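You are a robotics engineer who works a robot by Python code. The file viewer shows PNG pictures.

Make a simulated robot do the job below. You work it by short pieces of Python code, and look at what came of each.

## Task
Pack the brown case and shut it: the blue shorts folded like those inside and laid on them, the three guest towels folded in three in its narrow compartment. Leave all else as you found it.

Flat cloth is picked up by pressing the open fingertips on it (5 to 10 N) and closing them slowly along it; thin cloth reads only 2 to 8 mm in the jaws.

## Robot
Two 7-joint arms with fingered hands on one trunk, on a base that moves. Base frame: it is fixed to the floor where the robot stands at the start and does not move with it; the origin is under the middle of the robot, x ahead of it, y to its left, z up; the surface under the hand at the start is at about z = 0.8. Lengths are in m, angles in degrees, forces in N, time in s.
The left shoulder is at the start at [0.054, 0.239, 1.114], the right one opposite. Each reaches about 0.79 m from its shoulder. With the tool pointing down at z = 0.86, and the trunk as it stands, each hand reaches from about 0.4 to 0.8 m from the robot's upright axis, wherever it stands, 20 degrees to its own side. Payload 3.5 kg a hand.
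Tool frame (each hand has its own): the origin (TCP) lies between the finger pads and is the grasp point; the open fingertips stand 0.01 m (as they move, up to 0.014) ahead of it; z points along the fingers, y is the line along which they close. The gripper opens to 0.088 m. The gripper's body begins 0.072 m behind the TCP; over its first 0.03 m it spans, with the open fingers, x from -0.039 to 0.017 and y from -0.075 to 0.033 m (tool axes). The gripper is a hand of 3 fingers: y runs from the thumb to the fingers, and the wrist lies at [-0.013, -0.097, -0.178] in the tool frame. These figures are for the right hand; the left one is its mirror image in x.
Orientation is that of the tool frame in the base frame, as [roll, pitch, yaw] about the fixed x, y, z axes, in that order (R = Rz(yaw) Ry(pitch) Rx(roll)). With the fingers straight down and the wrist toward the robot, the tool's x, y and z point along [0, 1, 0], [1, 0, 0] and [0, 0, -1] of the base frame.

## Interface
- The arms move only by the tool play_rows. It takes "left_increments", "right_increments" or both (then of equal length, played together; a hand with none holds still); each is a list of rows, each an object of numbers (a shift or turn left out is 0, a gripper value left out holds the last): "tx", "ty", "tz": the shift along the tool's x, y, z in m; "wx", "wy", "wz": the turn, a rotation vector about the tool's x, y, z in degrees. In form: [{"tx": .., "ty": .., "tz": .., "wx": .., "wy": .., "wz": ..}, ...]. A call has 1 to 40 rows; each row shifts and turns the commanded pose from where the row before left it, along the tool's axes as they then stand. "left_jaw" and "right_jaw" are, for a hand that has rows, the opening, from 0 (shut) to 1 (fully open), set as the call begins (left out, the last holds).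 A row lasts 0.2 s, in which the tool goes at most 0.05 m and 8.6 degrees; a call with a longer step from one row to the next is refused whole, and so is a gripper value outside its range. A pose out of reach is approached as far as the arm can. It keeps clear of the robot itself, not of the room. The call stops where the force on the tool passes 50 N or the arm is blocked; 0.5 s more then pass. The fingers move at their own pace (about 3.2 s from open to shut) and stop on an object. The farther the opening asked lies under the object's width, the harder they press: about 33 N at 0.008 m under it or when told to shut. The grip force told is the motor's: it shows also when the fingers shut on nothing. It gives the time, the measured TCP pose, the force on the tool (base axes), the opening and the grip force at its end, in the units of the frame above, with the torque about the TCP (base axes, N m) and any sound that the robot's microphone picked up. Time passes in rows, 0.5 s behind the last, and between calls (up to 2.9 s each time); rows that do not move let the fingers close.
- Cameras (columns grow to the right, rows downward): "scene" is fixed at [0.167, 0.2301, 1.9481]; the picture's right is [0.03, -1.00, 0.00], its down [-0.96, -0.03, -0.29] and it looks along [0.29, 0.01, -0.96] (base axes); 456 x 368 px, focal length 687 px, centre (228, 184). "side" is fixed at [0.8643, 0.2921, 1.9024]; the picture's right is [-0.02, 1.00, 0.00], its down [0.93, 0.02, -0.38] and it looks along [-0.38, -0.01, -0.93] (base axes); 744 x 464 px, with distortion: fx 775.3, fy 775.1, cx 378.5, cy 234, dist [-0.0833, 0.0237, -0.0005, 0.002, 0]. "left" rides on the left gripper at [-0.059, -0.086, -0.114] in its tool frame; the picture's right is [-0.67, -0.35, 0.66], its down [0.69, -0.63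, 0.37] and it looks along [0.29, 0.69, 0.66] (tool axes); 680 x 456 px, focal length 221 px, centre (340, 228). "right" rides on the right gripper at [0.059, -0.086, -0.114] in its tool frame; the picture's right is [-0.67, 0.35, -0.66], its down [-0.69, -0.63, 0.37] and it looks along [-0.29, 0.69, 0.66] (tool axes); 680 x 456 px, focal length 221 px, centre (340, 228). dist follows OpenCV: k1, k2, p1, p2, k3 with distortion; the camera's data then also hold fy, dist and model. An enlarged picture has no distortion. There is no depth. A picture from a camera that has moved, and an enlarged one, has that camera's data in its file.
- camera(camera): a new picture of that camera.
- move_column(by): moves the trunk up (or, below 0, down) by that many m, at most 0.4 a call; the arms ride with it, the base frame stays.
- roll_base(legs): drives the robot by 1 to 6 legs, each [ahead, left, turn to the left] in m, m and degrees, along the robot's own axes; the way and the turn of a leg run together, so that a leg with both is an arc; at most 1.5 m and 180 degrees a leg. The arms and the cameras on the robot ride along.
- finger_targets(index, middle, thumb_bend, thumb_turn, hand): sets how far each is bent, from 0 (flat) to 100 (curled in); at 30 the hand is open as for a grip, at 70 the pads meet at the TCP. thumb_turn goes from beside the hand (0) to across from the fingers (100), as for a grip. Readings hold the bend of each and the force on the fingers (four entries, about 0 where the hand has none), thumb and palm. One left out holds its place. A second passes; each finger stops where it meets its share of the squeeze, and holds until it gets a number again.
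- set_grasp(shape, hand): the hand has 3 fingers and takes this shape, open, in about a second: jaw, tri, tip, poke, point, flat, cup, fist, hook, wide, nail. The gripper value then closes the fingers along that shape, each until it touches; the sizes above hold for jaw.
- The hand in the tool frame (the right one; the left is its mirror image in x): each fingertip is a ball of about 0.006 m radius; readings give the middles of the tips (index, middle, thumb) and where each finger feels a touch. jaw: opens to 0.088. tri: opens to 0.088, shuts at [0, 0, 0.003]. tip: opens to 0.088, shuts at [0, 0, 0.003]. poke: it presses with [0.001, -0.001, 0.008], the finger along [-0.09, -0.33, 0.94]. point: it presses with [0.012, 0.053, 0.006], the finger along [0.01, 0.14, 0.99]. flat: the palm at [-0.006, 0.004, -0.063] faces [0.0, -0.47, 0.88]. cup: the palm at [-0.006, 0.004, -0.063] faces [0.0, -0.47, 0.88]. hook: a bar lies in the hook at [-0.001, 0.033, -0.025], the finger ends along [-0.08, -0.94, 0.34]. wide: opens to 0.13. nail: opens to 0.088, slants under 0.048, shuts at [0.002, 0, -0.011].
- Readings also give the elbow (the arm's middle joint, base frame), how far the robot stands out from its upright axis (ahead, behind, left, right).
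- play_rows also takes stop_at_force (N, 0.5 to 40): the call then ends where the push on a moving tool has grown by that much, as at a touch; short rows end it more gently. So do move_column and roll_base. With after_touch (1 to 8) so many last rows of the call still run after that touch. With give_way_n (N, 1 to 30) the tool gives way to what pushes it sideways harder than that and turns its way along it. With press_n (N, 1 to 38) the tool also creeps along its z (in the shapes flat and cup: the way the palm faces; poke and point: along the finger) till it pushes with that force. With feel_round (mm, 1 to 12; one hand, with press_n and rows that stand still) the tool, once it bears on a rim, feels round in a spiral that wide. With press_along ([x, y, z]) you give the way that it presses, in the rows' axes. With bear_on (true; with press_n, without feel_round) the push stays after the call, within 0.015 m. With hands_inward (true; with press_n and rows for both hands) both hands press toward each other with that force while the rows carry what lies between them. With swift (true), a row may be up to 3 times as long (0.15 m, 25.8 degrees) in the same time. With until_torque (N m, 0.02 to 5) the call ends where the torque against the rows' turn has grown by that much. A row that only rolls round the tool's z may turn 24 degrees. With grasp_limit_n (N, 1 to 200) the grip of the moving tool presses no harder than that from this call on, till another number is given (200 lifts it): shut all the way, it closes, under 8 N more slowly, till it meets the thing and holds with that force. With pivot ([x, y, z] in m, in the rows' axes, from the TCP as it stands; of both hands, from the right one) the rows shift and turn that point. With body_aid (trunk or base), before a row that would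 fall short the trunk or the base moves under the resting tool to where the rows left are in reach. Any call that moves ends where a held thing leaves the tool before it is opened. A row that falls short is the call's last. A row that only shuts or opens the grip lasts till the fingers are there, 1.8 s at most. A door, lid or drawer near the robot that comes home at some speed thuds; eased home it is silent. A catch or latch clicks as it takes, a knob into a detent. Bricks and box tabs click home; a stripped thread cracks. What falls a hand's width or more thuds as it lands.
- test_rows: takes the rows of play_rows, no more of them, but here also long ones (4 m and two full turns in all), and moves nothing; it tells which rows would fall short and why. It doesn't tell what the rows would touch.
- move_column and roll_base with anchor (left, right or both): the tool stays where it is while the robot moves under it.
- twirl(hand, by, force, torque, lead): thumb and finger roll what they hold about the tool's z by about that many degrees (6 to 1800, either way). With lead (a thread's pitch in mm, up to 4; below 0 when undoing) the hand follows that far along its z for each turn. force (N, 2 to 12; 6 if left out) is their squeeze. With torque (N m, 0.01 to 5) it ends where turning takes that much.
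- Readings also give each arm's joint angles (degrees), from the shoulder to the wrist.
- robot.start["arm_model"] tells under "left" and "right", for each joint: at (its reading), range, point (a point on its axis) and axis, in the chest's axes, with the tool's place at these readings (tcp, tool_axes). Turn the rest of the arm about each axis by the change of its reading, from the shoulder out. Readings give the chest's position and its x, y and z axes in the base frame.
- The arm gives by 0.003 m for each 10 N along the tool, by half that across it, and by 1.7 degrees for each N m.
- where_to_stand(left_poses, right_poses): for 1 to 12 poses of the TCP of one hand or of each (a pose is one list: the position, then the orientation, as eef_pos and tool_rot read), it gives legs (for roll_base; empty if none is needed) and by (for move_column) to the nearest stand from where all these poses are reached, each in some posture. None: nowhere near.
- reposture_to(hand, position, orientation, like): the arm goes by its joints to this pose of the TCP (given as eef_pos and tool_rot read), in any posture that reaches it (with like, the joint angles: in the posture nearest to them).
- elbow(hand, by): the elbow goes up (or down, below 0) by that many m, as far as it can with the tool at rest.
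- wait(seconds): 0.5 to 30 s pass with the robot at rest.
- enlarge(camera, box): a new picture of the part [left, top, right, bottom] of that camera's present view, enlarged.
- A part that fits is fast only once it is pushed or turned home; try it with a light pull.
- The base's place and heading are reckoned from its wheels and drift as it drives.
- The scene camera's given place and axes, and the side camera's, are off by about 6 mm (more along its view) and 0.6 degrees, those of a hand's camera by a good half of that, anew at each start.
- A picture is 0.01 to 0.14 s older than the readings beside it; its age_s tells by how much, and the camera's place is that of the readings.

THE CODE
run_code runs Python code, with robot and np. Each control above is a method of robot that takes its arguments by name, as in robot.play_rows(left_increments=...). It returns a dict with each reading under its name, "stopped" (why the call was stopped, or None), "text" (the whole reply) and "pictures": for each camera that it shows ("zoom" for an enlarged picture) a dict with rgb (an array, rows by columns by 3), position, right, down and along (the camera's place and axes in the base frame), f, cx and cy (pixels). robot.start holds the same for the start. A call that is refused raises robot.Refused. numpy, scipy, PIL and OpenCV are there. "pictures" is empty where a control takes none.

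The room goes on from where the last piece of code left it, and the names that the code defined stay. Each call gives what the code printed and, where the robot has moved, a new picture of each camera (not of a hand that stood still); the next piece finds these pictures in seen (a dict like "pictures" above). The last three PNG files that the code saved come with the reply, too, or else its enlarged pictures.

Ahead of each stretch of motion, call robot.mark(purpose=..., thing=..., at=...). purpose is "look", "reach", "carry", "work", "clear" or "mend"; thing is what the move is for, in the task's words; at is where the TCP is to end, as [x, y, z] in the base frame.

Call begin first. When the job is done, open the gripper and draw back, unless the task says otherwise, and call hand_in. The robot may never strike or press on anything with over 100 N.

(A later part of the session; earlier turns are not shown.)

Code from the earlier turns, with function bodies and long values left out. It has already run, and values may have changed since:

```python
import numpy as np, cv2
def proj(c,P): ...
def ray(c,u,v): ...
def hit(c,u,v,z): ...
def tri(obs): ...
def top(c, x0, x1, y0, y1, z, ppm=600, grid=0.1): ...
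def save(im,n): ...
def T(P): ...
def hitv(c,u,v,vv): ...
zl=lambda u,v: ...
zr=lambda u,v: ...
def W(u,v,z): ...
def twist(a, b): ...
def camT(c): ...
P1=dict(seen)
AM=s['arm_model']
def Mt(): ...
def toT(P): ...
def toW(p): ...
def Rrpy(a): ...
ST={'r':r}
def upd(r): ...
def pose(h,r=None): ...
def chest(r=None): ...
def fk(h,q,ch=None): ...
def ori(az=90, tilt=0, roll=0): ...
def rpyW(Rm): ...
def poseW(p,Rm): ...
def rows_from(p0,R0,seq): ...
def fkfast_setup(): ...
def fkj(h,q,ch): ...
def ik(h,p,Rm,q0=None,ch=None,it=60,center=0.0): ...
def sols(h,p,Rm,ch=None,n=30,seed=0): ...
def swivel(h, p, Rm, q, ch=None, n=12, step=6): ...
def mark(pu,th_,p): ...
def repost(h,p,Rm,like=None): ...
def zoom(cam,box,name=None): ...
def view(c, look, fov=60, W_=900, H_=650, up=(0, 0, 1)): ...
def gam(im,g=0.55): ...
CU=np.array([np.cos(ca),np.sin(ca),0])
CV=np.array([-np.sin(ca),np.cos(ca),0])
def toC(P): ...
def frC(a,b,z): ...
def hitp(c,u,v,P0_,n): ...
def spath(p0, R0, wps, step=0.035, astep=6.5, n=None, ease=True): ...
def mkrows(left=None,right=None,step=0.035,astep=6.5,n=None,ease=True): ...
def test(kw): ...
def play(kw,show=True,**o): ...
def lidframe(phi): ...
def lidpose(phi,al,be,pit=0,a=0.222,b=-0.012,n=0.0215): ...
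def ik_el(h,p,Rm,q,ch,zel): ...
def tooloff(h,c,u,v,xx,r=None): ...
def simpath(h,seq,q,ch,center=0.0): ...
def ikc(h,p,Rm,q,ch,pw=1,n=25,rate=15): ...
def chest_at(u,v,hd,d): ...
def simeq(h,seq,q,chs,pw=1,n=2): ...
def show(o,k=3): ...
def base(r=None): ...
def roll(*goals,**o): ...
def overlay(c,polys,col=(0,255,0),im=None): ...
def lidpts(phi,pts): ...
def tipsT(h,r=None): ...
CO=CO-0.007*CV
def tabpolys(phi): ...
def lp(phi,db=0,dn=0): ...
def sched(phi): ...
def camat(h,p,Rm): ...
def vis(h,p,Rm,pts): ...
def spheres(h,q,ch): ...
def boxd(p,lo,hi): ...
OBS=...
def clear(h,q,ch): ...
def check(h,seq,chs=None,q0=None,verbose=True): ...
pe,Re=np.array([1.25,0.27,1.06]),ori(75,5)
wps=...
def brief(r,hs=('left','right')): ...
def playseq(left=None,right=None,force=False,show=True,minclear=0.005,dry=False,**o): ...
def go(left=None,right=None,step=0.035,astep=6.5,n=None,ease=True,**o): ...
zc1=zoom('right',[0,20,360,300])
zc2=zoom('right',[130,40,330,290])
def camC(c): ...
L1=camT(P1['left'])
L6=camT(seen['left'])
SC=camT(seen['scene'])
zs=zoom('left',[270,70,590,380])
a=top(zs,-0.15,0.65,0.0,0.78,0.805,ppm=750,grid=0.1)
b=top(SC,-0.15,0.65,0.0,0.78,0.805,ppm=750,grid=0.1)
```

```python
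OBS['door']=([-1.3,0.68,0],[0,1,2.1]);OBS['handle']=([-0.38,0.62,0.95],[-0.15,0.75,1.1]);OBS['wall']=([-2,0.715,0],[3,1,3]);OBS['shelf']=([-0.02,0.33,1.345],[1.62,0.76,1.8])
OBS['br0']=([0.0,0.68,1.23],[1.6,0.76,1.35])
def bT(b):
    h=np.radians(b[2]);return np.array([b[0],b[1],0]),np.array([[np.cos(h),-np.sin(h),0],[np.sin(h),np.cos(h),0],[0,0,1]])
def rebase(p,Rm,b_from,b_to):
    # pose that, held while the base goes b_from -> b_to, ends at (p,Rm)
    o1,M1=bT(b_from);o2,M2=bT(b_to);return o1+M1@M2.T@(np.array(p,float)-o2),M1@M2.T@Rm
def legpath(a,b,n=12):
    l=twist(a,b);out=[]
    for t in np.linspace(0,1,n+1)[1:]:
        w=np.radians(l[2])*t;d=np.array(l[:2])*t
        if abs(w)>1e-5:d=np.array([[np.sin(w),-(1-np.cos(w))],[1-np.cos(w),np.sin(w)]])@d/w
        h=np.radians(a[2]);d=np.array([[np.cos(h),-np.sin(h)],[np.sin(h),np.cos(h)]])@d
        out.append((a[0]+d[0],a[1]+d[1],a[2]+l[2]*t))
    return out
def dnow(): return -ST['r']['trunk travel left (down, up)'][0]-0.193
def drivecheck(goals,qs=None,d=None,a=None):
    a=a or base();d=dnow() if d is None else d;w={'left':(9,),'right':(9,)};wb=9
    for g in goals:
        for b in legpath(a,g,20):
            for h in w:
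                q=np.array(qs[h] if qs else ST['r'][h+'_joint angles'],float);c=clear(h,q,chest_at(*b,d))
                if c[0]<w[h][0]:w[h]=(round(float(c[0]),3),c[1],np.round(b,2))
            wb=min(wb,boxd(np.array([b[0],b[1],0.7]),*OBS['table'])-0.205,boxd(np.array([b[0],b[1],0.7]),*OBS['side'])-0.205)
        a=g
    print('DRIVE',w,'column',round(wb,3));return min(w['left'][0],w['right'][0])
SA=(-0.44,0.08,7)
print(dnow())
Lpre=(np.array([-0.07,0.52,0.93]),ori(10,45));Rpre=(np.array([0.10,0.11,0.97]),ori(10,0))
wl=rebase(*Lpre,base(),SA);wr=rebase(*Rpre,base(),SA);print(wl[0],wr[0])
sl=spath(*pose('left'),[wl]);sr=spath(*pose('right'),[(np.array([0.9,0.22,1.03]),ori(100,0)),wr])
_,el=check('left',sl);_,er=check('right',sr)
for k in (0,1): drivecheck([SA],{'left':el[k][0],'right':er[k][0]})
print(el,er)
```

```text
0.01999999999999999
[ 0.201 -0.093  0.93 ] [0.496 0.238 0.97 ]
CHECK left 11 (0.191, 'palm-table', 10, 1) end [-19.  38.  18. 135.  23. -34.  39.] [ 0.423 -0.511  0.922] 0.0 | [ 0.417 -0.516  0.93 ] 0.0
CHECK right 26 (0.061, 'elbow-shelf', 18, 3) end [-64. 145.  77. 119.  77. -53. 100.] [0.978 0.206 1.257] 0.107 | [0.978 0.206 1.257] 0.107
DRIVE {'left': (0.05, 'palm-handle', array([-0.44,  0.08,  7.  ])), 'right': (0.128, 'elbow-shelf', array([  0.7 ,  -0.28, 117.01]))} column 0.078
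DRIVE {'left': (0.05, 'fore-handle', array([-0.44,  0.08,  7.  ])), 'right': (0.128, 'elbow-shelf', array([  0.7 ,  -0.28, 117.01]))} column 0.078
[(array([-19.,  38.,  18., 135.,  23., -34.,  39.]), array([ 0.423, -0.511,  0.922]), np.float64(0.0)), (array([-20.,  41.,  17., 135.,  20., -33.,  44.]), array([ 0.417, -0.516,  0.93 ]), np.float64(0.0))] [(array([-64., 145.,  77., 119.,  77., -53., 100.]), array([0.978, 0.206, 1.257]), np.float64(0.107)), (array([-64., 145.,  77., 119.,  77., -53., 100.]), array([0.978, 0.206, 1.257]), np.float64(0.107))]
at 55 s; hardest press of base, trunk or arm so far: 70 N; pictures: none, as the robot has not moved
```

```python
def eqs(h,p,Rm,ch,n=24,pw=3):
    out=[]
    for q,el,mg in sols(h,p,Rm,ch,n):
        q,e,ea,pts=ikc(h,np.array(p,float),Rm,q,ch,pw)
        if not any(np.abs(q-o[0]).max()<15 for o in out):
            rg=AM[h]['rg'];out.append((q,pts[3],np.minimum(q-rg[:,0],rg[:,1]-q).min()))
    return sorted(out,key=lambda o:-o[2])
for nm,p,ch in [('pre',[0.10,0.11,0.97],chest_at(*SA,0.02)),('grasp',[0.13,0.125,0.805],chest_at(*SA,0.02)),('target',[0.49,0.17,0.83],chest_at(-0.24,0.15,7,-0.08))]:
    for az in (10,35,60):
        print(nm,az,[(np.round(q).astype(int).tolist(),el.round(2).tolist(),int(mg)) for q,el,mg in eqs('right',p,ori(az,0),ch)[:3]])
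```

```text
pre 10 [([91, 42, -71, 104, 84, -99, 109], [-0.04, -0.2, 1.15], 40), ([120, 43, -108, 104, -129, 66, -104], [-0.06, -0.17, 1.28], 34), ([53, -17, 0, 102, 107, 136, 137], [-0.17, 0.0, 0.94], 5)]
pre 35 [([82, 45, -61, 103, 83, -85, 73], [-0.05, -0.23, 1.11], 40), ([114, 49, -103, 104, -122, 50, -129], [-0.06, -0.21, 1.26], 40), ([54, -17, 8, 102, 122, 137, 113], [-0.16, -0.0, 0.94], 5)]
pre 60 [([77, 45, -53, 97, 95, -78, 35], [-0.05, -0.24, 1.09], 46), ([58, -15, 15, 96, 129, 146, 85], [-0.15, -0.01, 0.95], 7), ([73, 41, -46, 97, -135, 85, 166], [-0.06, -0.23, 1.07], 6)]
grasp 10 [([59, 22, -51, 84, 48, -93, 87], [-0.09, -0.16, 0.96], 44), ([102, 27, -115, 85, -142, 55, -91], [-0.03, -0.12, 1.16], 21), ([40, -21, 3, 83, 129, 90, 162], [-0.22, -0.0, 0.9], 2)]
grasp 35 [([62, 30, -57, 85, 58, -71, 57], [-0.08, -0.19, 0.99], 52), ([97, 34, -110, 85, -138, 37, -116], [-0.03, -0.16, 1.15], 26), ([42, -21, 11, 84, 144, 92, 130], [-0.21, -0.0, 0.9], 2)]
grasp 60 [([59, 28, -47, 78, 75, -68, 14], [-0.09, -0.19, 0.98], 50), ([60, 29, -50, 78, -139, 65, 159], [-0.08, -0.19, 0.98], 12), ([111, 25, -137, 78, 35, 5, 89], [-0.04, -0.1, 1.2], 9)]
target 10 [([87, 28, -44, 64, 65, -91, 69], [0.21, -0.07, 0.95], 50), ([117, 36, -107, 65, -112, 55, -133], [0.21, -0.06, 1.09], 38), ([91, -21, 54, 64, 112, 88, 143], [0.12, 0.12, 0.92], 2)]
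target 35 [([85, 29, -38, 61, 75, -82, 34], [0.2, -0.08, 0.94], 52), ([79, 16, -12, 61, 59, -95, 27], [0.19, -0.03, 0.9], 39), ([100, -19, 75, 62, 115, 90, 108], [0.14, 0.13, 0.96], 4)]
target 60 [([86, 22, -21, 47, 84, -89, -3], [0.2, -0.05, 0.94], 45), ([103, 37, -79, 48, -86, 60, 138], [0.22, -0.08, 1.03], 34), ([85, 10, 8, 47, 61, -101, -7], [0.19, -0.0, 0.93], 33)]
at 55 s; hardest press of base, trunk or arm so far: 70 N; pictures: none, as the robot has not moved
```

```python
def jcheck(h,qb,ch=None,qa=None,verbose=True):
    ch=ch or chest();qa=np.array(ST['r'][h+'_joint angles']) if qa is None else qa;w=(9,'')
    for t in np.linspace(0,1,13):
        q=qa+(np.array(qb)-qa)*t;c=clear(h,q,ch);a,b,pts,_=fkj(h,q,ch)
        if verbose and round(t*12)%2==0:print('   ',a,b[:,2].round(2),'elb',pts[3],'wr',pts[5],round(c[0],3),c[1])
        if c[0]<w[0]:w=c
    return w
Rpre=(np.array([0.10,0.11,0.97]),ori(30,0));wr=rebase(*Rpre,base(),SA)
qb,e,ea,pts=ikc('right',*wr,[82,45,-61,103,83,-85,73],chest(),3);print(np.round(qb),e)
print(jcheck('right',qb))
drivecheck([SA],{'left':el[1][0],'right':qb})
for mid in ([1.05,0.22,0.98],[0.95,0.3,0.98]):
  for az in (100,130):
    sr=spath(*pose('right'),[(np.array(mid),ori(az,10)),wr]);check('right',sr)
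```

```text
[ 84.  46. -63. 105.  82. -88.  81.] 3.764484954945596e-05
    [1.252 0.263 1.062] [ 0.02  0.09 -1.  ] elb [ 1.194 -0.002  0.99 ] wr [1.236 0.15  1.23 ] 0.097 elbow-table
    [1.108 0.358 1.003] [-0.2   0.02 -0.98] elb [1.148 0.066 0.959] wr [1.152 0.257 1.174] 0.066 elbow-table
    [0.934 0.405 0.986] [-0.32 -0.08 -0.94] elb [1.09  0.131 0.951] wr [1.022 0.326 1.151] 0.058 elbow-table
    [0.763 0.395 0.994] [-0.33 -0.17 -0.93] elb [1.026 0.186 0.967] wr [0.875 0.343 1.154] 0.074 elbow-table
    [0.625 0.343 1.003] [-0.26 -0.2  -0.95] elb [0.963 0.227 1.004] wr [0.741 0.311 1.166] 0.07 elbow-case
    [0.535 0.278 0.996] [-0.14 -0.14 -0.98] elb [0.907 0.251 1.057] wr [0.641 0.25  1.167] 0.102 elbow-case
    [0.496 0.238 0.97 ] [-0. -0. -1.] elb [0.862 0.258 1.121] wr [0.583 0.194 1.148] 0.146 elbow-shelf
(np.float64(0.05793277249207748), 'elbow-table')
DRIVE {'left': (0.05, 'fore-handle', array([-0.44,  0.08,  7.  ])), 'right': (0.17, 'elbow-shelf', array([  0.7 ,  -0.28, 117.01]))} column 0.078
CHECK right 26 (0.061, 'elbow-shelf', 19, 1) end [-64. 145.  75. 117.  78. -40.  76.] [0.978 0.207 1.256] 0.097 | [0.978 0.207 1.256] 0.097
CHECK right 29 (0.062, 'elbow-shelf', 28, 3) end [-64. 145.  75. 117.  78. -40.  76.] [0.978 0.207 1.256] 0.097 | [0.978 0.207 1.256] 0.097
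CHECK right 26 (0.12, 'elbow-table', 8, 3) end [ 78.  42. -54. 104.  81. -96.  80.] [0.858 0.252 1.085] 0.0 | [0.862 0.258 1.123] 0.0
CHECK right 26 (0.108, 'elbow-table', 8, 3) end [ 78.  42. -54. 104.  81. -96.  80.] [0.858 0.253 1.087] 0.0 | [0.862 0.258 1.122] 0.0
at 55 s; hardest press of base, trunk or arm so far: 70 N; pictures: none, as the robot has not moved
```

```python
mark('reach','blue shorts',wr[0])
wl=rebase(*Lpre,base(),SA)
r=go(left=[wl],right=[(np.array([1.09,0.36,1.02]),ori(95,5))],left_jaw=0.6)
R7=camT(robot.camera(camera='right')['pictures']['right'])
zd1=zoom('right',[0,0,420,282]);save(gam(zd1['rgb'],0.65),'a.png')
save(gam(top(camC(R7),-0.1,0.55,-0.05,0.4,0.825,ppm=1600,grid=0.05),0.6),'b.png')
```

```text
CHECK left 11 (0.191, 'palm-table', 10, 1) end [-19.  38.  18. 135.  23. -34.  39.] [ 0.423 -0.511  0.922] 0.0 | [ 0.417 -0.516  0.93 ] 0.0
CHECK right 11 (0.111, 'wrist-shelf', 10, 3) end [-26.  65.  61. 115.  95. -97.  51.] [1.213 0.019 1.049] 0.0 | [1.208 0.024 1.039] 0.0
t 58.1 stopped: None | base [  0.758  -0.235 122.8  ]
  left [ 0.201 -0.095  0.932] z [-0.41  0.57 -0.71] y [-0.42  0.57  0.7 ] F [-1.1  1.7 -0.2] gap 0.0529 grip 0.1 ff [0.1, 0.0, 0.0, 0.0, 0.1, 0.0] q [-26.  59.  11. 136.  -8. -35.  84.] elb [ 0.361 -0.542  1.005]
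  right [1.09  0.359 1.02 ] z [-0.    0.09 -1.  ] y [-0.09  0.99  0.09] F [1.1 1.5 0.3] gap 0.0725 grip 0.1 ff [0.1, 0.0, 0.0, 0.0, 0.0, 0.0] q [  -0.   52.   61.  116.   98. -129.   55.] elb [1.147 0.071 0.967]
at 58 s; hardest press of base, trunk or arm so far: 70 N; pictures: scene, right, left, side, a.png, b.png
```

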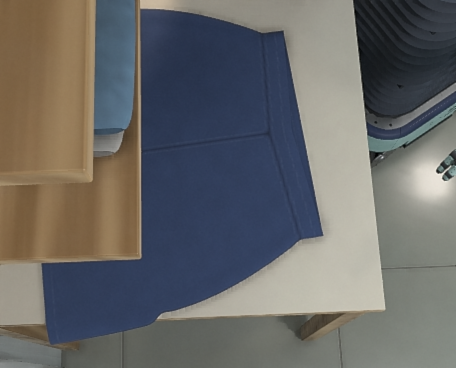

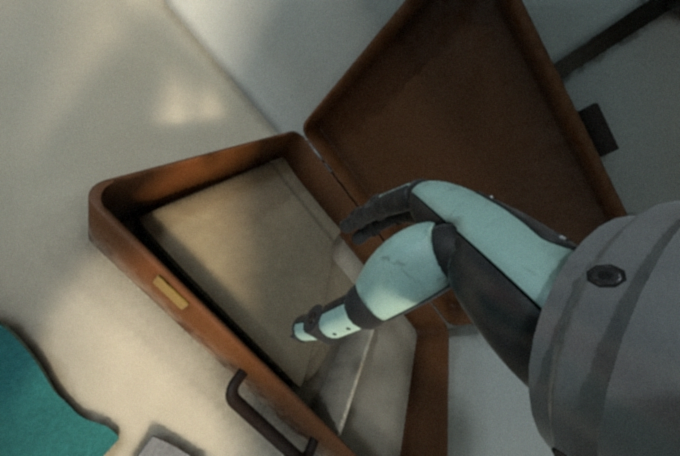

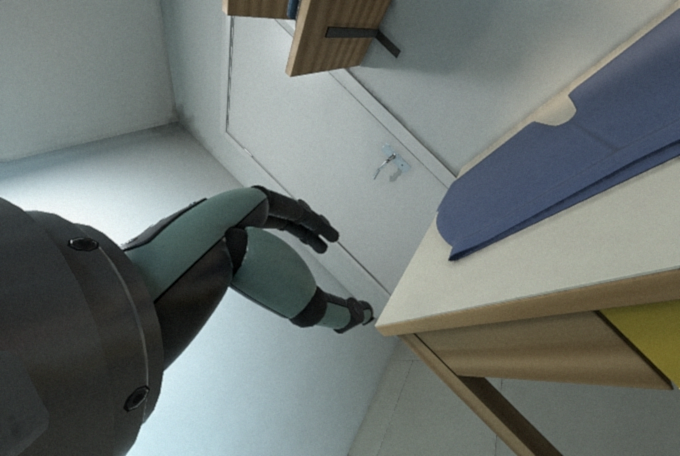

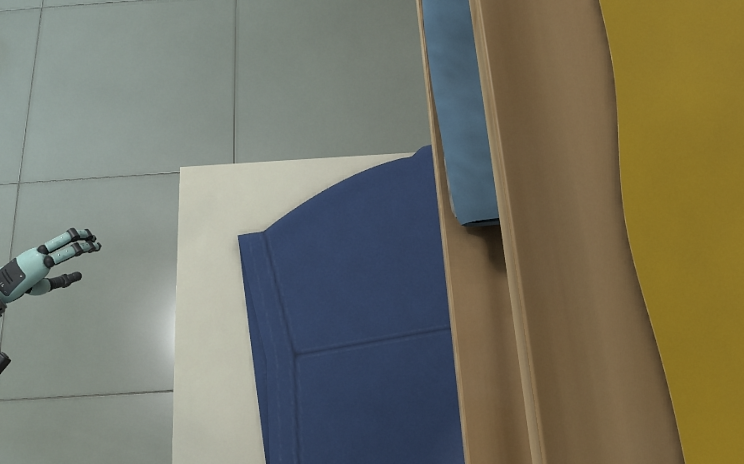

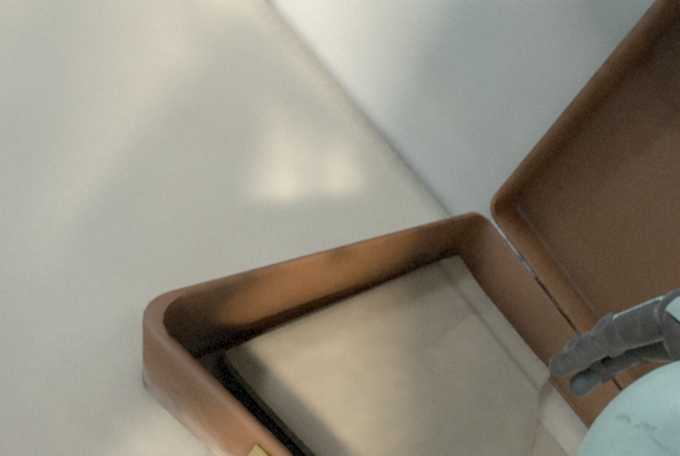

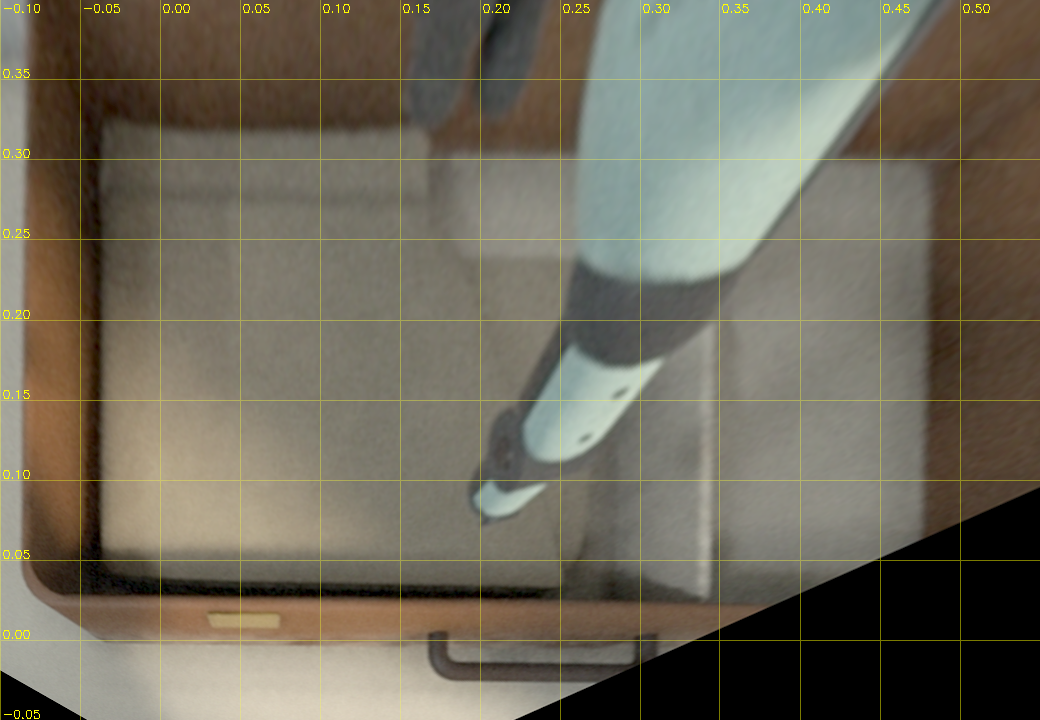

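```python
r=go(right=[(np.array([0.9,0.33,0.99]),ori(125,10)),wr],right_jaw=0.6)
assert drivecheck([SA])>0.02
mark('reach','blue shorts',Rpre[0])
print(twist(base(),SA))
r=roll(SA)
```

```text
CHECK right 21 (0.116, 'wrist-shelf', 0, 1) end [ 78.  42. -54. 104.  81. -95.  80.] [0.858 0.252 1.087] 0.0 | [0.862 0.257 1.122] 0.0
t 62.9 stopped: None | base [  0.758  -0.235 122.8  ]
  right [0.495 0.237 0.971] z [-0.  0. -1.] y [-0.83  0.56  0.  ] F [0.8 0.3 0.4] gap 0.0533 grip 0.1 ff [0.1, 0.0, 0.1, 0.0, 0.0, 0.1] q [  60.   20.  -25.  105.   75. -125.   73.] elb [0.811 0.191 0.974]
DRIVE {'left': (0.02, 'elbow-door', array([-0.44,  0.08,  7.  ])), 'right': (0.084, 'elbow-table', array([  0.58,  -0.36, 105.43]))} column 0.078
Traceback (most recent call last):
  File "code53", line 3, in <module>
    assert drivecheck([SA])>0.02
           ^^^^^^^^^^^^^^^^^^^^^
AssertionError
at 63 s; hardest press of base, trunk or arm so far: 70 N; pictures: scene, right, side
```

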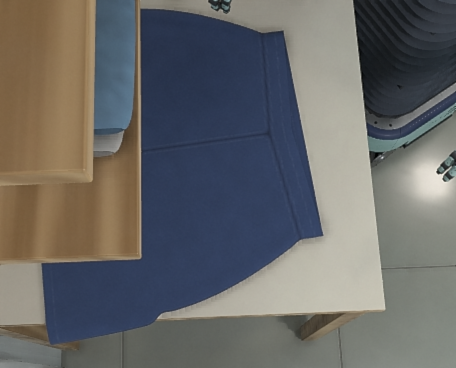

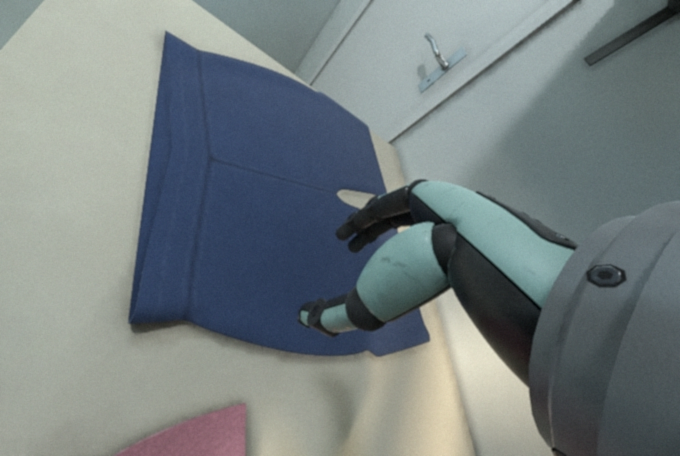

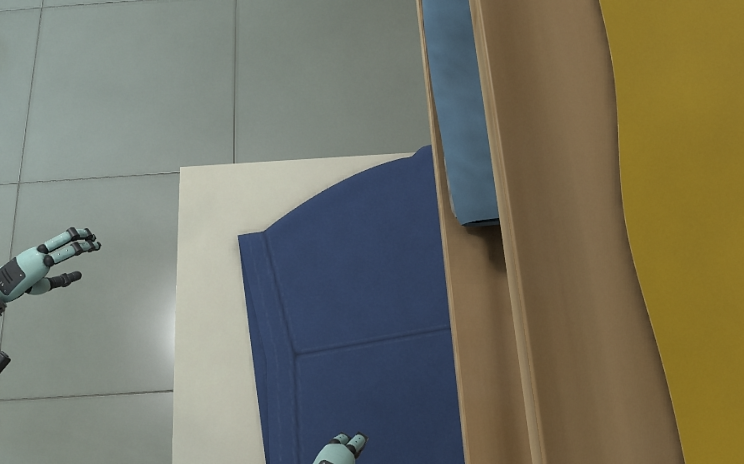

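```python
R8=camT(seen['right']);L7=camT(robot.camera(camera='left')['pictures']['left'])
print('handle base',tri([(R8,445,67),(L7,392,157)]),'tip',tri([(R8,428,36),(L7,375,180)]),'plate',tri([(R8,420,90),(L7,410,170)]))
print('shelf corner',hit(L7,287,73,1.35),hit(L7,365,65,1.35))
def simall(h,seq,q,chs):
    outs=[simeq(h,seq,q,chs,1),simeq(h,seq,q,chs,3)]
    for c in (0,0.03):
        qq=q;o=[]
        for i,(p,Rm) in enumerate(seq):
            qq,e,ea,pts=ik(h,p,Rm,qq,chs[i] if isinstance(chs,list) else chs,center=c);o.append((qq,e,ea,pts))
        outs.append(o)
    return outs
def check(h,seq,chs=None,q0=None,verbose=True):
    worst=(9,'',0,0);ends=[];chs=chs if chs is not None else chest()
    q=np.array(q0 if q0 is not None else ST['r'][h+'_joint angles'],float)
    for k,o in enumerate(simall(h,seq,q,chs)):
        for i,x in enumerate(o):
            d,nm=clear(h,x[0],chs[i] if isinstance(chs,list) else chs)
            if d<worst[0]:worst=(round(float(d),3),nm,i,k)
        ends.append((np.round(o[-1][0]),o[-1][3][3],round(max(x[1] for x in o),3)))
    if verbose: print('CHECK',h,len(seq),worst,'q',ends[3][0],'elb',ends[3][1].round(2),'elbz',[round(float(e[1][2]),2) for e in ends],'err',[float(e[2]) for e in ends])
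    return worst[0],ends
save(top(R8,-0.15,0.65,0.0,0.78,0.805,ppm=900,grid=0.1),'a.png')
```

```text
handle base (array([-0.216,  0.737,  1.03 ]), array([0.003, 0.003])) tip (array([-0.339,  0.693,  1.022]), array([0.004, 0.004])) plate (array([-0.195,  0.727,  0.936]), array([0.001, 0.001]))
shelf corner [-0.009  0.325  1.35 ] [-0.032  0.757  1.35 ]
at 63 s; hardest press of base, trunk or arm so far: 70 N; pictures: a.png
```

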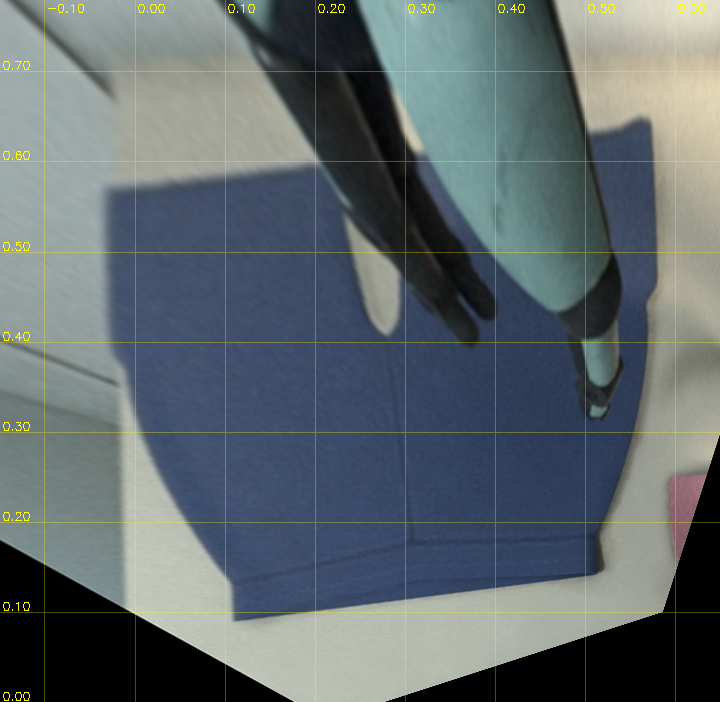

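```python
OBS['door']=([-1.3,0.71,0],[0,1,2.1]);OBS['handle']=([-0.36,0.665,0.98],[-0.18,0.75,1.07]);OBS['shelf']=([-0.04,0.32,1.345],[1.62,0.76,1.8])
SA=(-0.44,0.06,7)
assert drivecheck([SA])>0.03
mark('reach','blue shorts',Rpre[0]-[0,0.02,0])
print(twist(base(),SA))
r=roll(SA)
```

```text
DRIVE {'left': (0.07, 'elbow-door', array([-0.44,  0.06,  7.  ])), 'right': (0.084, 'elbow-table', array([  0.58,  -0.36, 105.43]))} column 0.078
[-0.287777057733886, 1.4433542631670209, -115.8]
t 70.2 stopped: None | base [-0.434  0.069  6.3  ]
  left [-0.057  0.501  0.932] z [ 0.7   0.11 -0.71] y [0.7  0.11 0.7 ] F [ 2.8 -0.6  0.5] gap 0.0529 grip 0.1 ff [0.0, 0.1, 0.0, 0.1, 0.0, 0.0] q [-26.  59.  11. 136.  -7. -35.  84.] elb [-0.53   0.558  1.005]
  right [0.108 0.088 0.971] z [ 0. -0. -1.] y [0.87 0.49 0.  ] F [-0.1  1.6  0.5] gap 0.0533 grip 0.0 ff [0.0, 0.0, 0.1, 0.0, 0.0, 0.0] q [  60.   20.  -25.  105.   75. -125.   73.] elb [-0.076 -0.174  0.974]
  > cut short: leg 1
at 70 s; hardest press of base, trunk or arm so far: 70 N; pictures: scene, right, left, side
```

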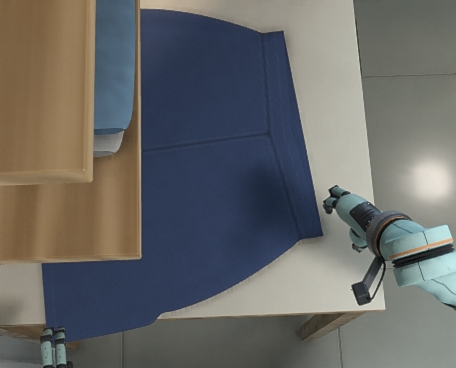

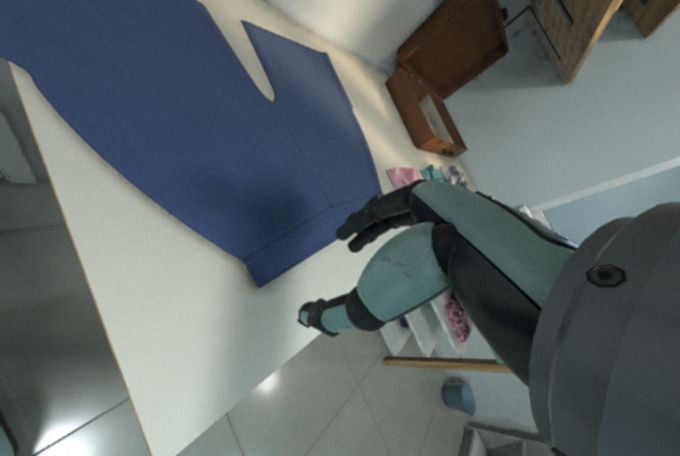

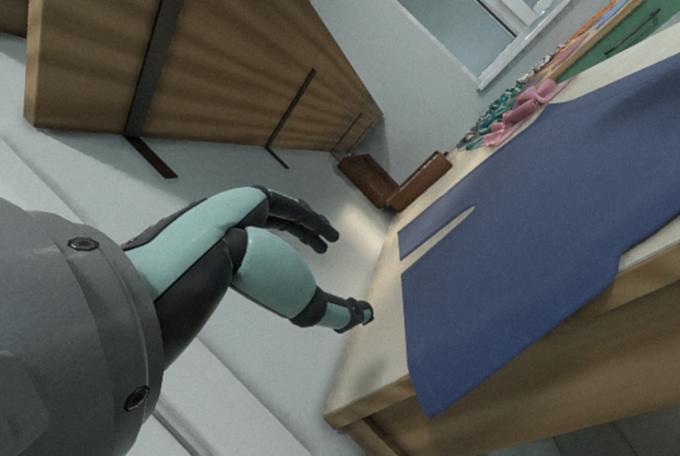

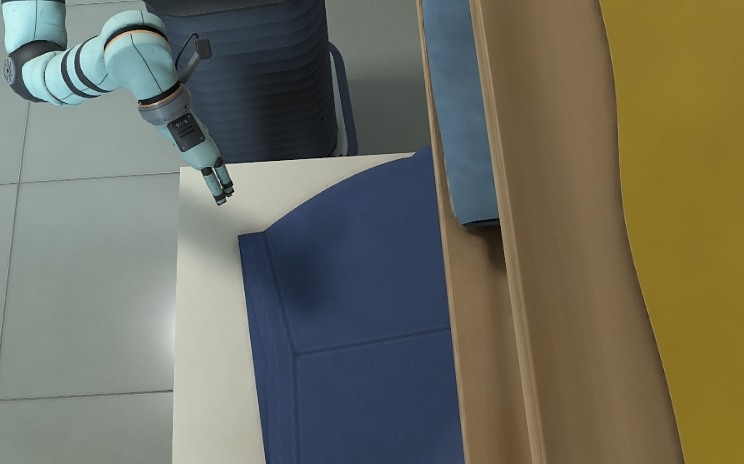

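```python
R9=camT(seen['right']);L9=camT(seen['left'])
zl=zoom('left',[300,290,550,456],'a.png');zr=zoom('right',[0,0,420,300])
print('table end L',[hit(L9,*px,0.8) for px in [(323,414),(408,375),(625,255),(679,228)]])
print('table end R',[hit(R9,*px,0.8) for px in [(8,62),(85,275),(152,455)]],'front',[hit(R9,*px,0.8) for px in [(175,455),(318,335)]])
print('waist corner',hit(R9,259,288,0.803),hit(R9,243,261,0.803),'crotch',tri([(R9,273,101),(L9,475,205)]),'r hem in',tri([(R9,241,20),(L9,398,232)]),'r hem out',hit(R9,326,53,0.805))
print('hem corner',tri([(L9,431,418),(SC,50,344)]),[hitp(L9,431,418,[uu,0,0],np.array([1,0,0])) for uu in(-0.02,-0.03,-0.04)])
print('hem at edge',hit(L9,409,372,0.803))
save(np.hstack([top(zr,-0.1,0.65,0.0,0.75,0.804,ppm=800,grid=0.05),top(L9,-0.1,0.65,0.0,0.75,0.804,ppm=800,grid=0.05)]),'b.png')
```

```text
table end L [array([-0.002,  0.722,  0.8  ]), array([-0.003,  0.573,  0.8  ]), array([0.012, 0.374, 0.8  ]), array([0.012, 0.344, 0.8  ])]
table end R [array([-0.003,  0.386,  0.8  ]), array([0.001, 0.169, 0.8  ]), array([0.004, 0.011, 0.8  ])] front [array([ 0.016, -0.001,  0.8  ]), array([0.188, 0.001, 0.8  ])]
waist corner [0.134 0.097 0.803] [0.128 0.136 0.803] crotch (array([0.296, 0.413, 0.807]), array([0., 0.])) r hem in (array([0.265, 0.544, 0.858]), array([0.013, 0.013])) r hem out [0.599 0.663 0.805]
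hem corner (array([-0.027,  0.57 ,  0.773]), array([0.001, 0.001])) [array([-0.02 ,  0.576,  0.765]), array([-0.03 ,  0.567,  0.776]), array([-0.04 ,  0.558,  0.787])]
hem at edge [-0.004  0.569  0.803]
at 70 s; hardest press of base, trunk or arm so far: 70 N; pictures: a.png, b.png
```

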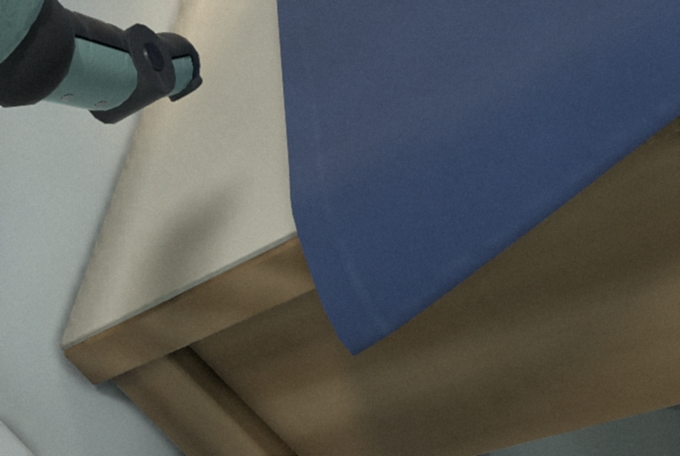

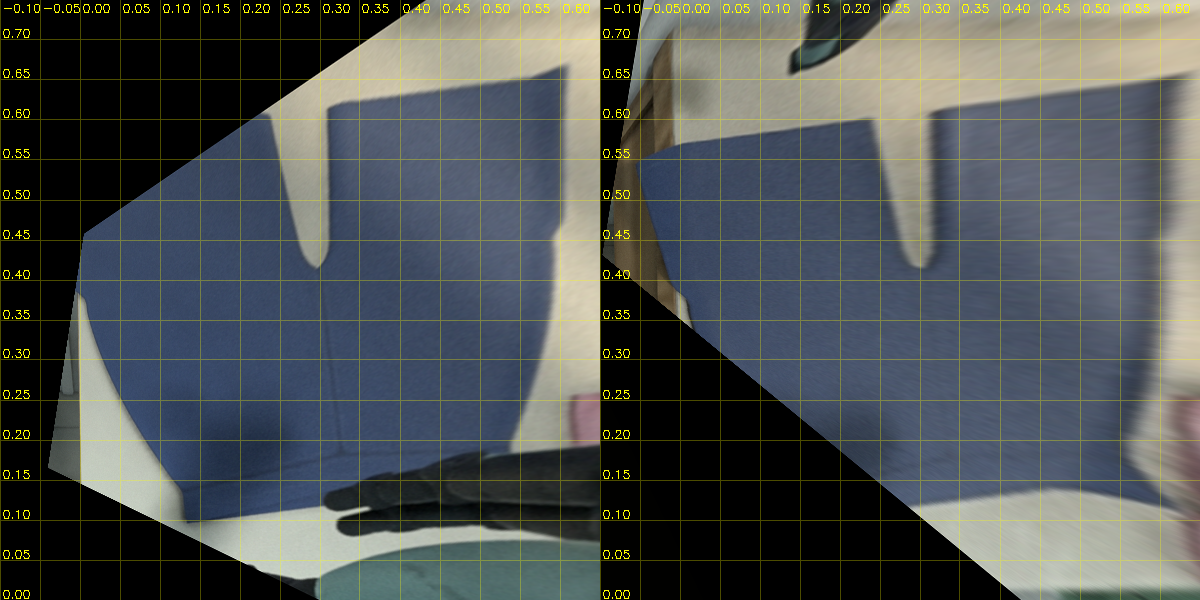

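```python
RL=ori(5,80);RR=ori(20,0)
mark('reach','blue shorts',[0.150,0.124,0.83])
r=go(left=[(np.array([-0.075,0.53,0.86]),ori(6,65)),(np.array([-0.06,0.54,0.80]),RL)],right=[(np.array([0.150,0.124,0.835]),RR)],left_jaw=0.72,right_jaw=0.5)
print(tipsT('left'),tipsT('right'))
zl=zoom('left',[280,180,560,400]);zr=zoom('right',[200,170,420,400])
save(np.hstack([gam(zl['rgb'],.7),gam(zr['rgb'],.7)]),'a.png')
```

```text
CHECK left 7 (0.085, 'palm-table', 6, 3) q [ -5.   7.  30.  83. -43.  63.  26.] elb [-0.45  0.36  0.84] elbz [0.88, 0.85, 0.83, 0.84] err [0.0, 0.0, 0.0, 0.0]
CHECK right 7 (0.074, 'palm-table', 6, 3) q [ 58.  17. -41.  83.  49. -93.  69.] elb [-0.09 -0.16  0.95] elbz [0.93, 1.0, 0.94, 0.95] err [0.0, 0.0, 0.0, 0.0]
t 72.8 stopped: None | base [-0.434  0.068  6.3  ]
  left [-0.06   0.54   0.799] z [ 0.98  0.08 -0.18] y [0.17 0.02 0.98] F [ 1.3 -0.6  0.2] gap 0.0638 grip 0.1 ff [0.0, 0.1, 0.0, 0.0, 0.1, 0.0] q [ -5.   6.  31.  84. -44.  63.  27.] elb [-0.455  0.356  0.835]
  right [0.15  0.124 0.835] z [-0. -0. -1.] y [ 0.94  0.34 -0.  ] F [-0.1 -0.2  0.3] gap 0.0437 grip 0.0 ff [0.0, 0.1, 0.1, 0.1, 0.1, 0.1] q [ 55.  14. -36.  84.  47. -95.  65.] elb [-0.1   -0.148  0.942]
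[array([-0.049,  0.536,  0.835]), array([-0.052,  0.55 ,  0.836]), array([-0.063,  0.54 ,  0.76 ])] [array([0.174, 0.138, 0.831]), array([0.181, 0.125, 0.832]), array([0.123, 0.114, 0.833])]
at 73 s; hardest press of base, trunk or arm so far: 70 N; pictures: scene, right, left, side, a.png
```

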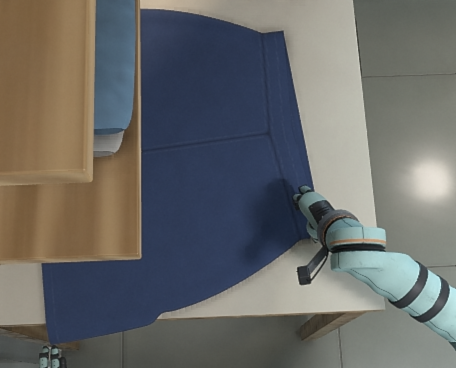

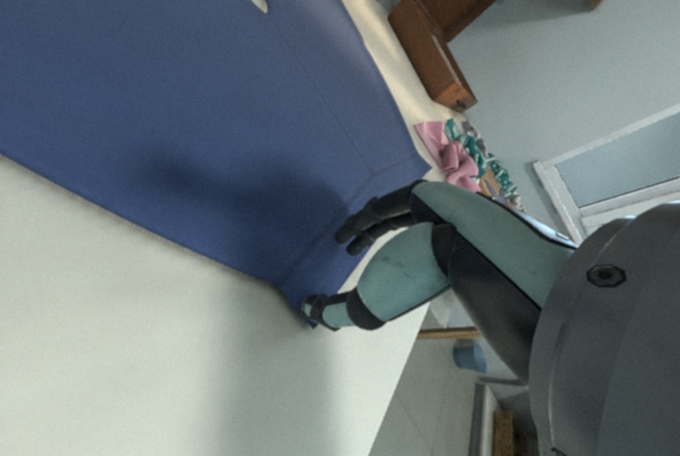

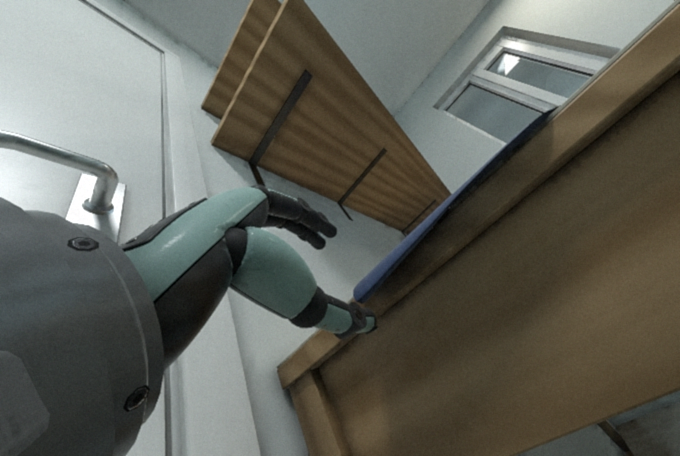

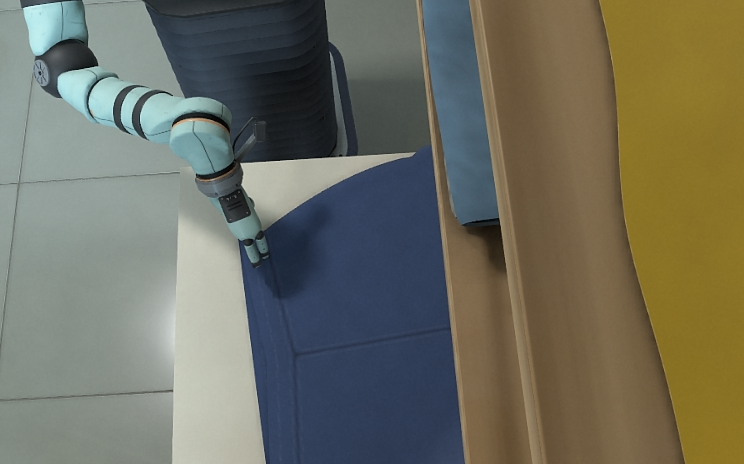

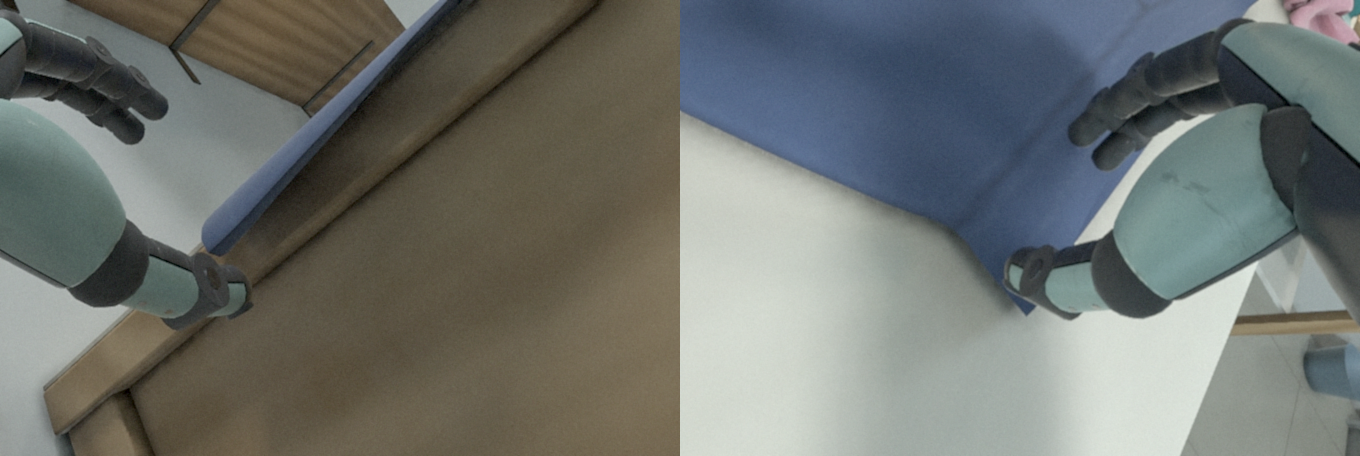

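```python
L10=camT(seen['left']);R10=camT(seen['right'])
print('table back corner',tri([(L9,323,414),(L10,278,367)]),tri([(L9,335,428),(L10,283,388)]),'flap',tri([(L9,431,418),(L10,358,303)]))
print('waist corner',tri([(R9,259,288),(R10,313,329)]),tri([(R9,243,261),(R10,277,287)]))
print('waist right',tri([(R10,432,169),(SC,283,31)]))
```

```text
table back corner (array([-0.006,  0.717,  0.803]), array([0.001, 0.001])) (array([-0.008,  0.715,  0.781]), array([0.001, 0.001])) flap (array([-0.038,  0.56 ,  0.785]), array([0., 0.]))
waist corner (array([0.128, 0.097, 0.814]), array([0.001, 0.001])) (array([0.122, 0.134, 0.816]), array([0.001, 0.001]))
waist right (array([0.511, 0.146, 0.824]), array([0.001, 0.001]))
at 73 s; hardest press of base, trunk or arm so far: 70 N; pictures: none, as the robot has not moved
```

```python
mark('reach','blue shorts',[-0.019,0.535,0.80])
r=go(left=[(np.array([-0.019,0.535,0.80]),RL)],right=[(np.array([0.144,0.124,0.826]),RR),(np.array([0.144,0.124,0.817]),RR)],step=0.012,stop_at_force=7)
r=play({'left_increments':[{}]*4},left_jaw=0.0,grasp_limit_n=25)
zl=zoom('left',[280,180,560,400]);zr=zoom('right',[200,170,420,400])
save(np.hstack([gam(zl['rgb'],.7),gam(zr['rgb'],.7)]),'a.png')
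```

```text
CHECK left 4 (0.044, 'palm-table', 3, 3) q [  1.   8.  28.  79. -41.  60.  24.] elb [-0.43  0.37  0.83] elbz [0.87, 0.84, 0.83, 0.83] err [0.0, 0.0, 0.0, 0.0]
CHECK right 4 (0.056, 'palm-table', 3, 1) q [ 55.  15. -39.  83.  45. -91.  66.] elb [-0.1  -0.15  0.94] elbz [0.91, 0.97, 0.93, 0.94] err [0.0, 0.0, 0.0, 0.0]
t 75.0 stopped: None | base [-0.434  0.068  6.3  ]
  left [-0.019  0.535  0.8  ] z [ 0.98  0.08 -0.18] y [0.17 0.02 0.98] F [ 2.9 -0.1  0. ] gap 0.0638 grip 0.1 ff [0.0, 0.1, 0.1, 0.1, 0.0, 0.0] q [  1.   7.  30.  80. -44.  60.  26.] elb [-0.426  0.361  0.832]
  right [0.145 0.125 0.817] z [ 0.01  0.   -1.  ] y [0.94 0.34 0.01] F [0.9 0.2 1. ] gap 0.0437 grip 0.0 ff [0.0, 0.0, 0.0, 0.1, 0.0, 0.0] q [ 53.  14. -37.  84.  44. -92.  65.] elb [-0.107 -0.151  0.933]
t 78.5 stopped: None | base [-0.434  0.068  6.3  ]
  left [-0.019  0.535  0.8  ] z [ 0.98  0.08 -0.18] y [0.17 0.02 0.98] F [ 3.5 -0.4  1.6] gap 0.0 grip 24.8 ff [0.0, 0.0, 0.1, 0.1, 0.0, 0.0] q [  1.   7.  30.  80. -44.  60.  26.] elb [-0.426  0.361  0.832]
at 79 s; hardest press of base, trunk or arm so far: 70 N; pictures: scene, right, left, side, a.png
```

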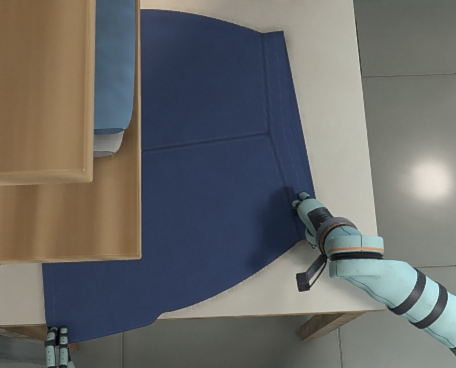

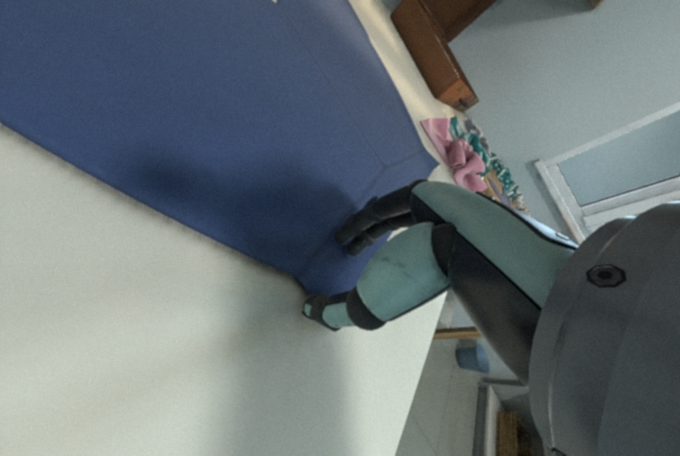

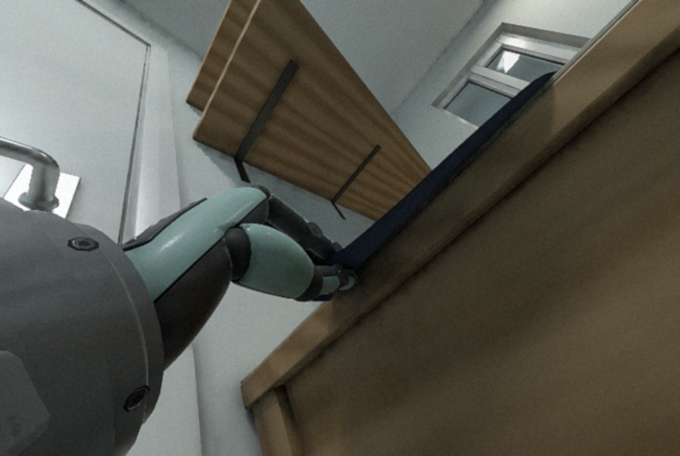

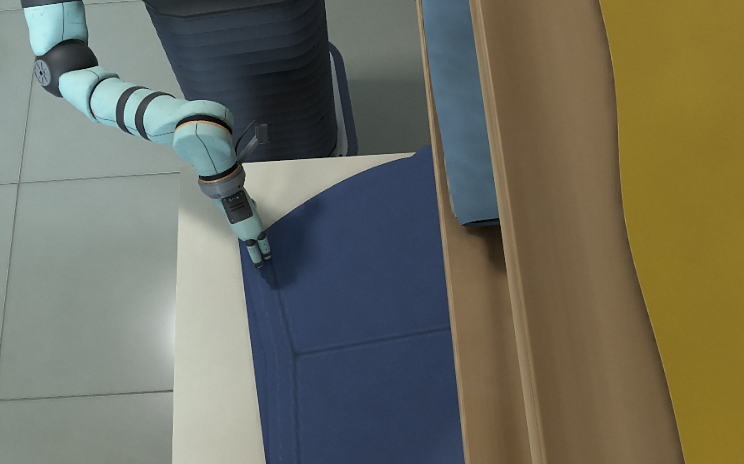

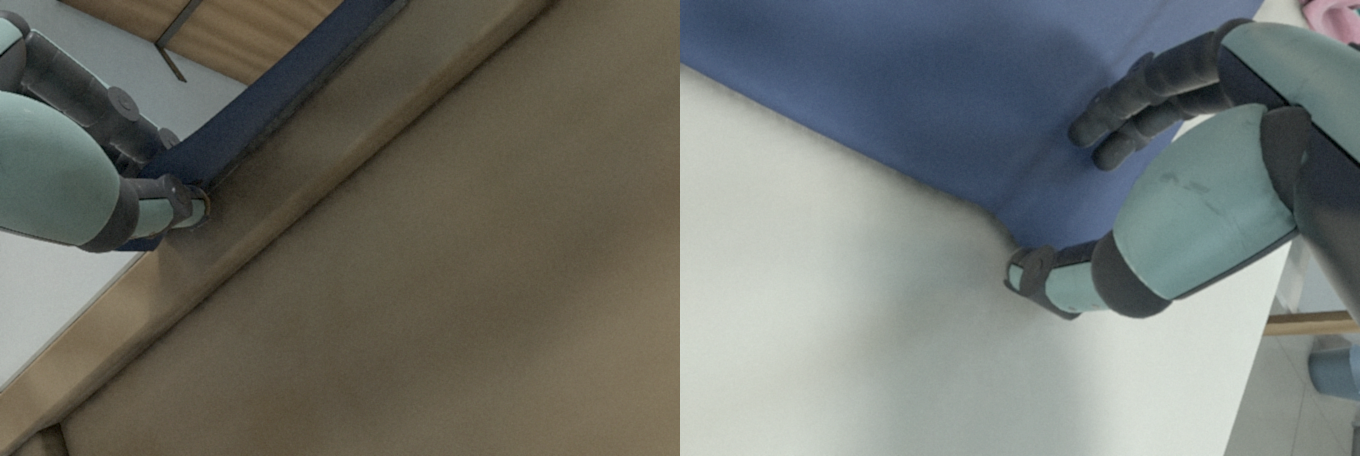

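```python
mark('reach','blue shorts',[0.144,0.124,0.81])
r=play({'right_increments':[{}]*4},press_n=6)
r=play({'right_increments':[{}]*10},press_n=6,right_jaw=0.0,grasp_limit_n=25)
print(tipsT('right'))
zr=zoom('right',[200,170,420,400]);zs_=zoom('side',[180,170,340,300])
save(gam(zr['rgb'],.7),'a.png');save(gam(zs_['rgb'],.7),'b.png')
```

```text
t 79.7 stopped: None | base [-0.434  0.068  6.3  ]
  right [0.144 0.124 0.813] z [ 0.01  0.   -1.  ] y [0.94 0.34 0.01] F [0.6 0.2 1.9] gap 0.0439 grip 0.1 ff [0.0, 0.1, 0.0, 0.0, 0.0, 0.0] q [ 53.  14. -37.  84.  43. -92.  65.] elb [-0.108 -0.152  0.931]
t 84.5 stopped: None | base [-0.434  0.068  6.3  ]
  right [0.144 0.124 0.81 ] z [ 0.01  0.   -1.  ] y [0.94 0.34 0.01] F [2.  0.6 7.8] gap 0.0 grip 25.0 ff [0.0, 0.0, 0.0, 0.0, 0.0, 0.0] q [ 53.  14. -38.  83.  43. -91.  64.] elb [-0.109 -0.152  0.931]
[array([0.145, 0.13 , 0.809]), array([0.15 , 0.115, 0.809]), array([0.153, 0.125, 0.812])]
at 84 s; hardest press of base, trunk or arm so far: 70 N; pictures: scene, right, side, a.png, b.png
```

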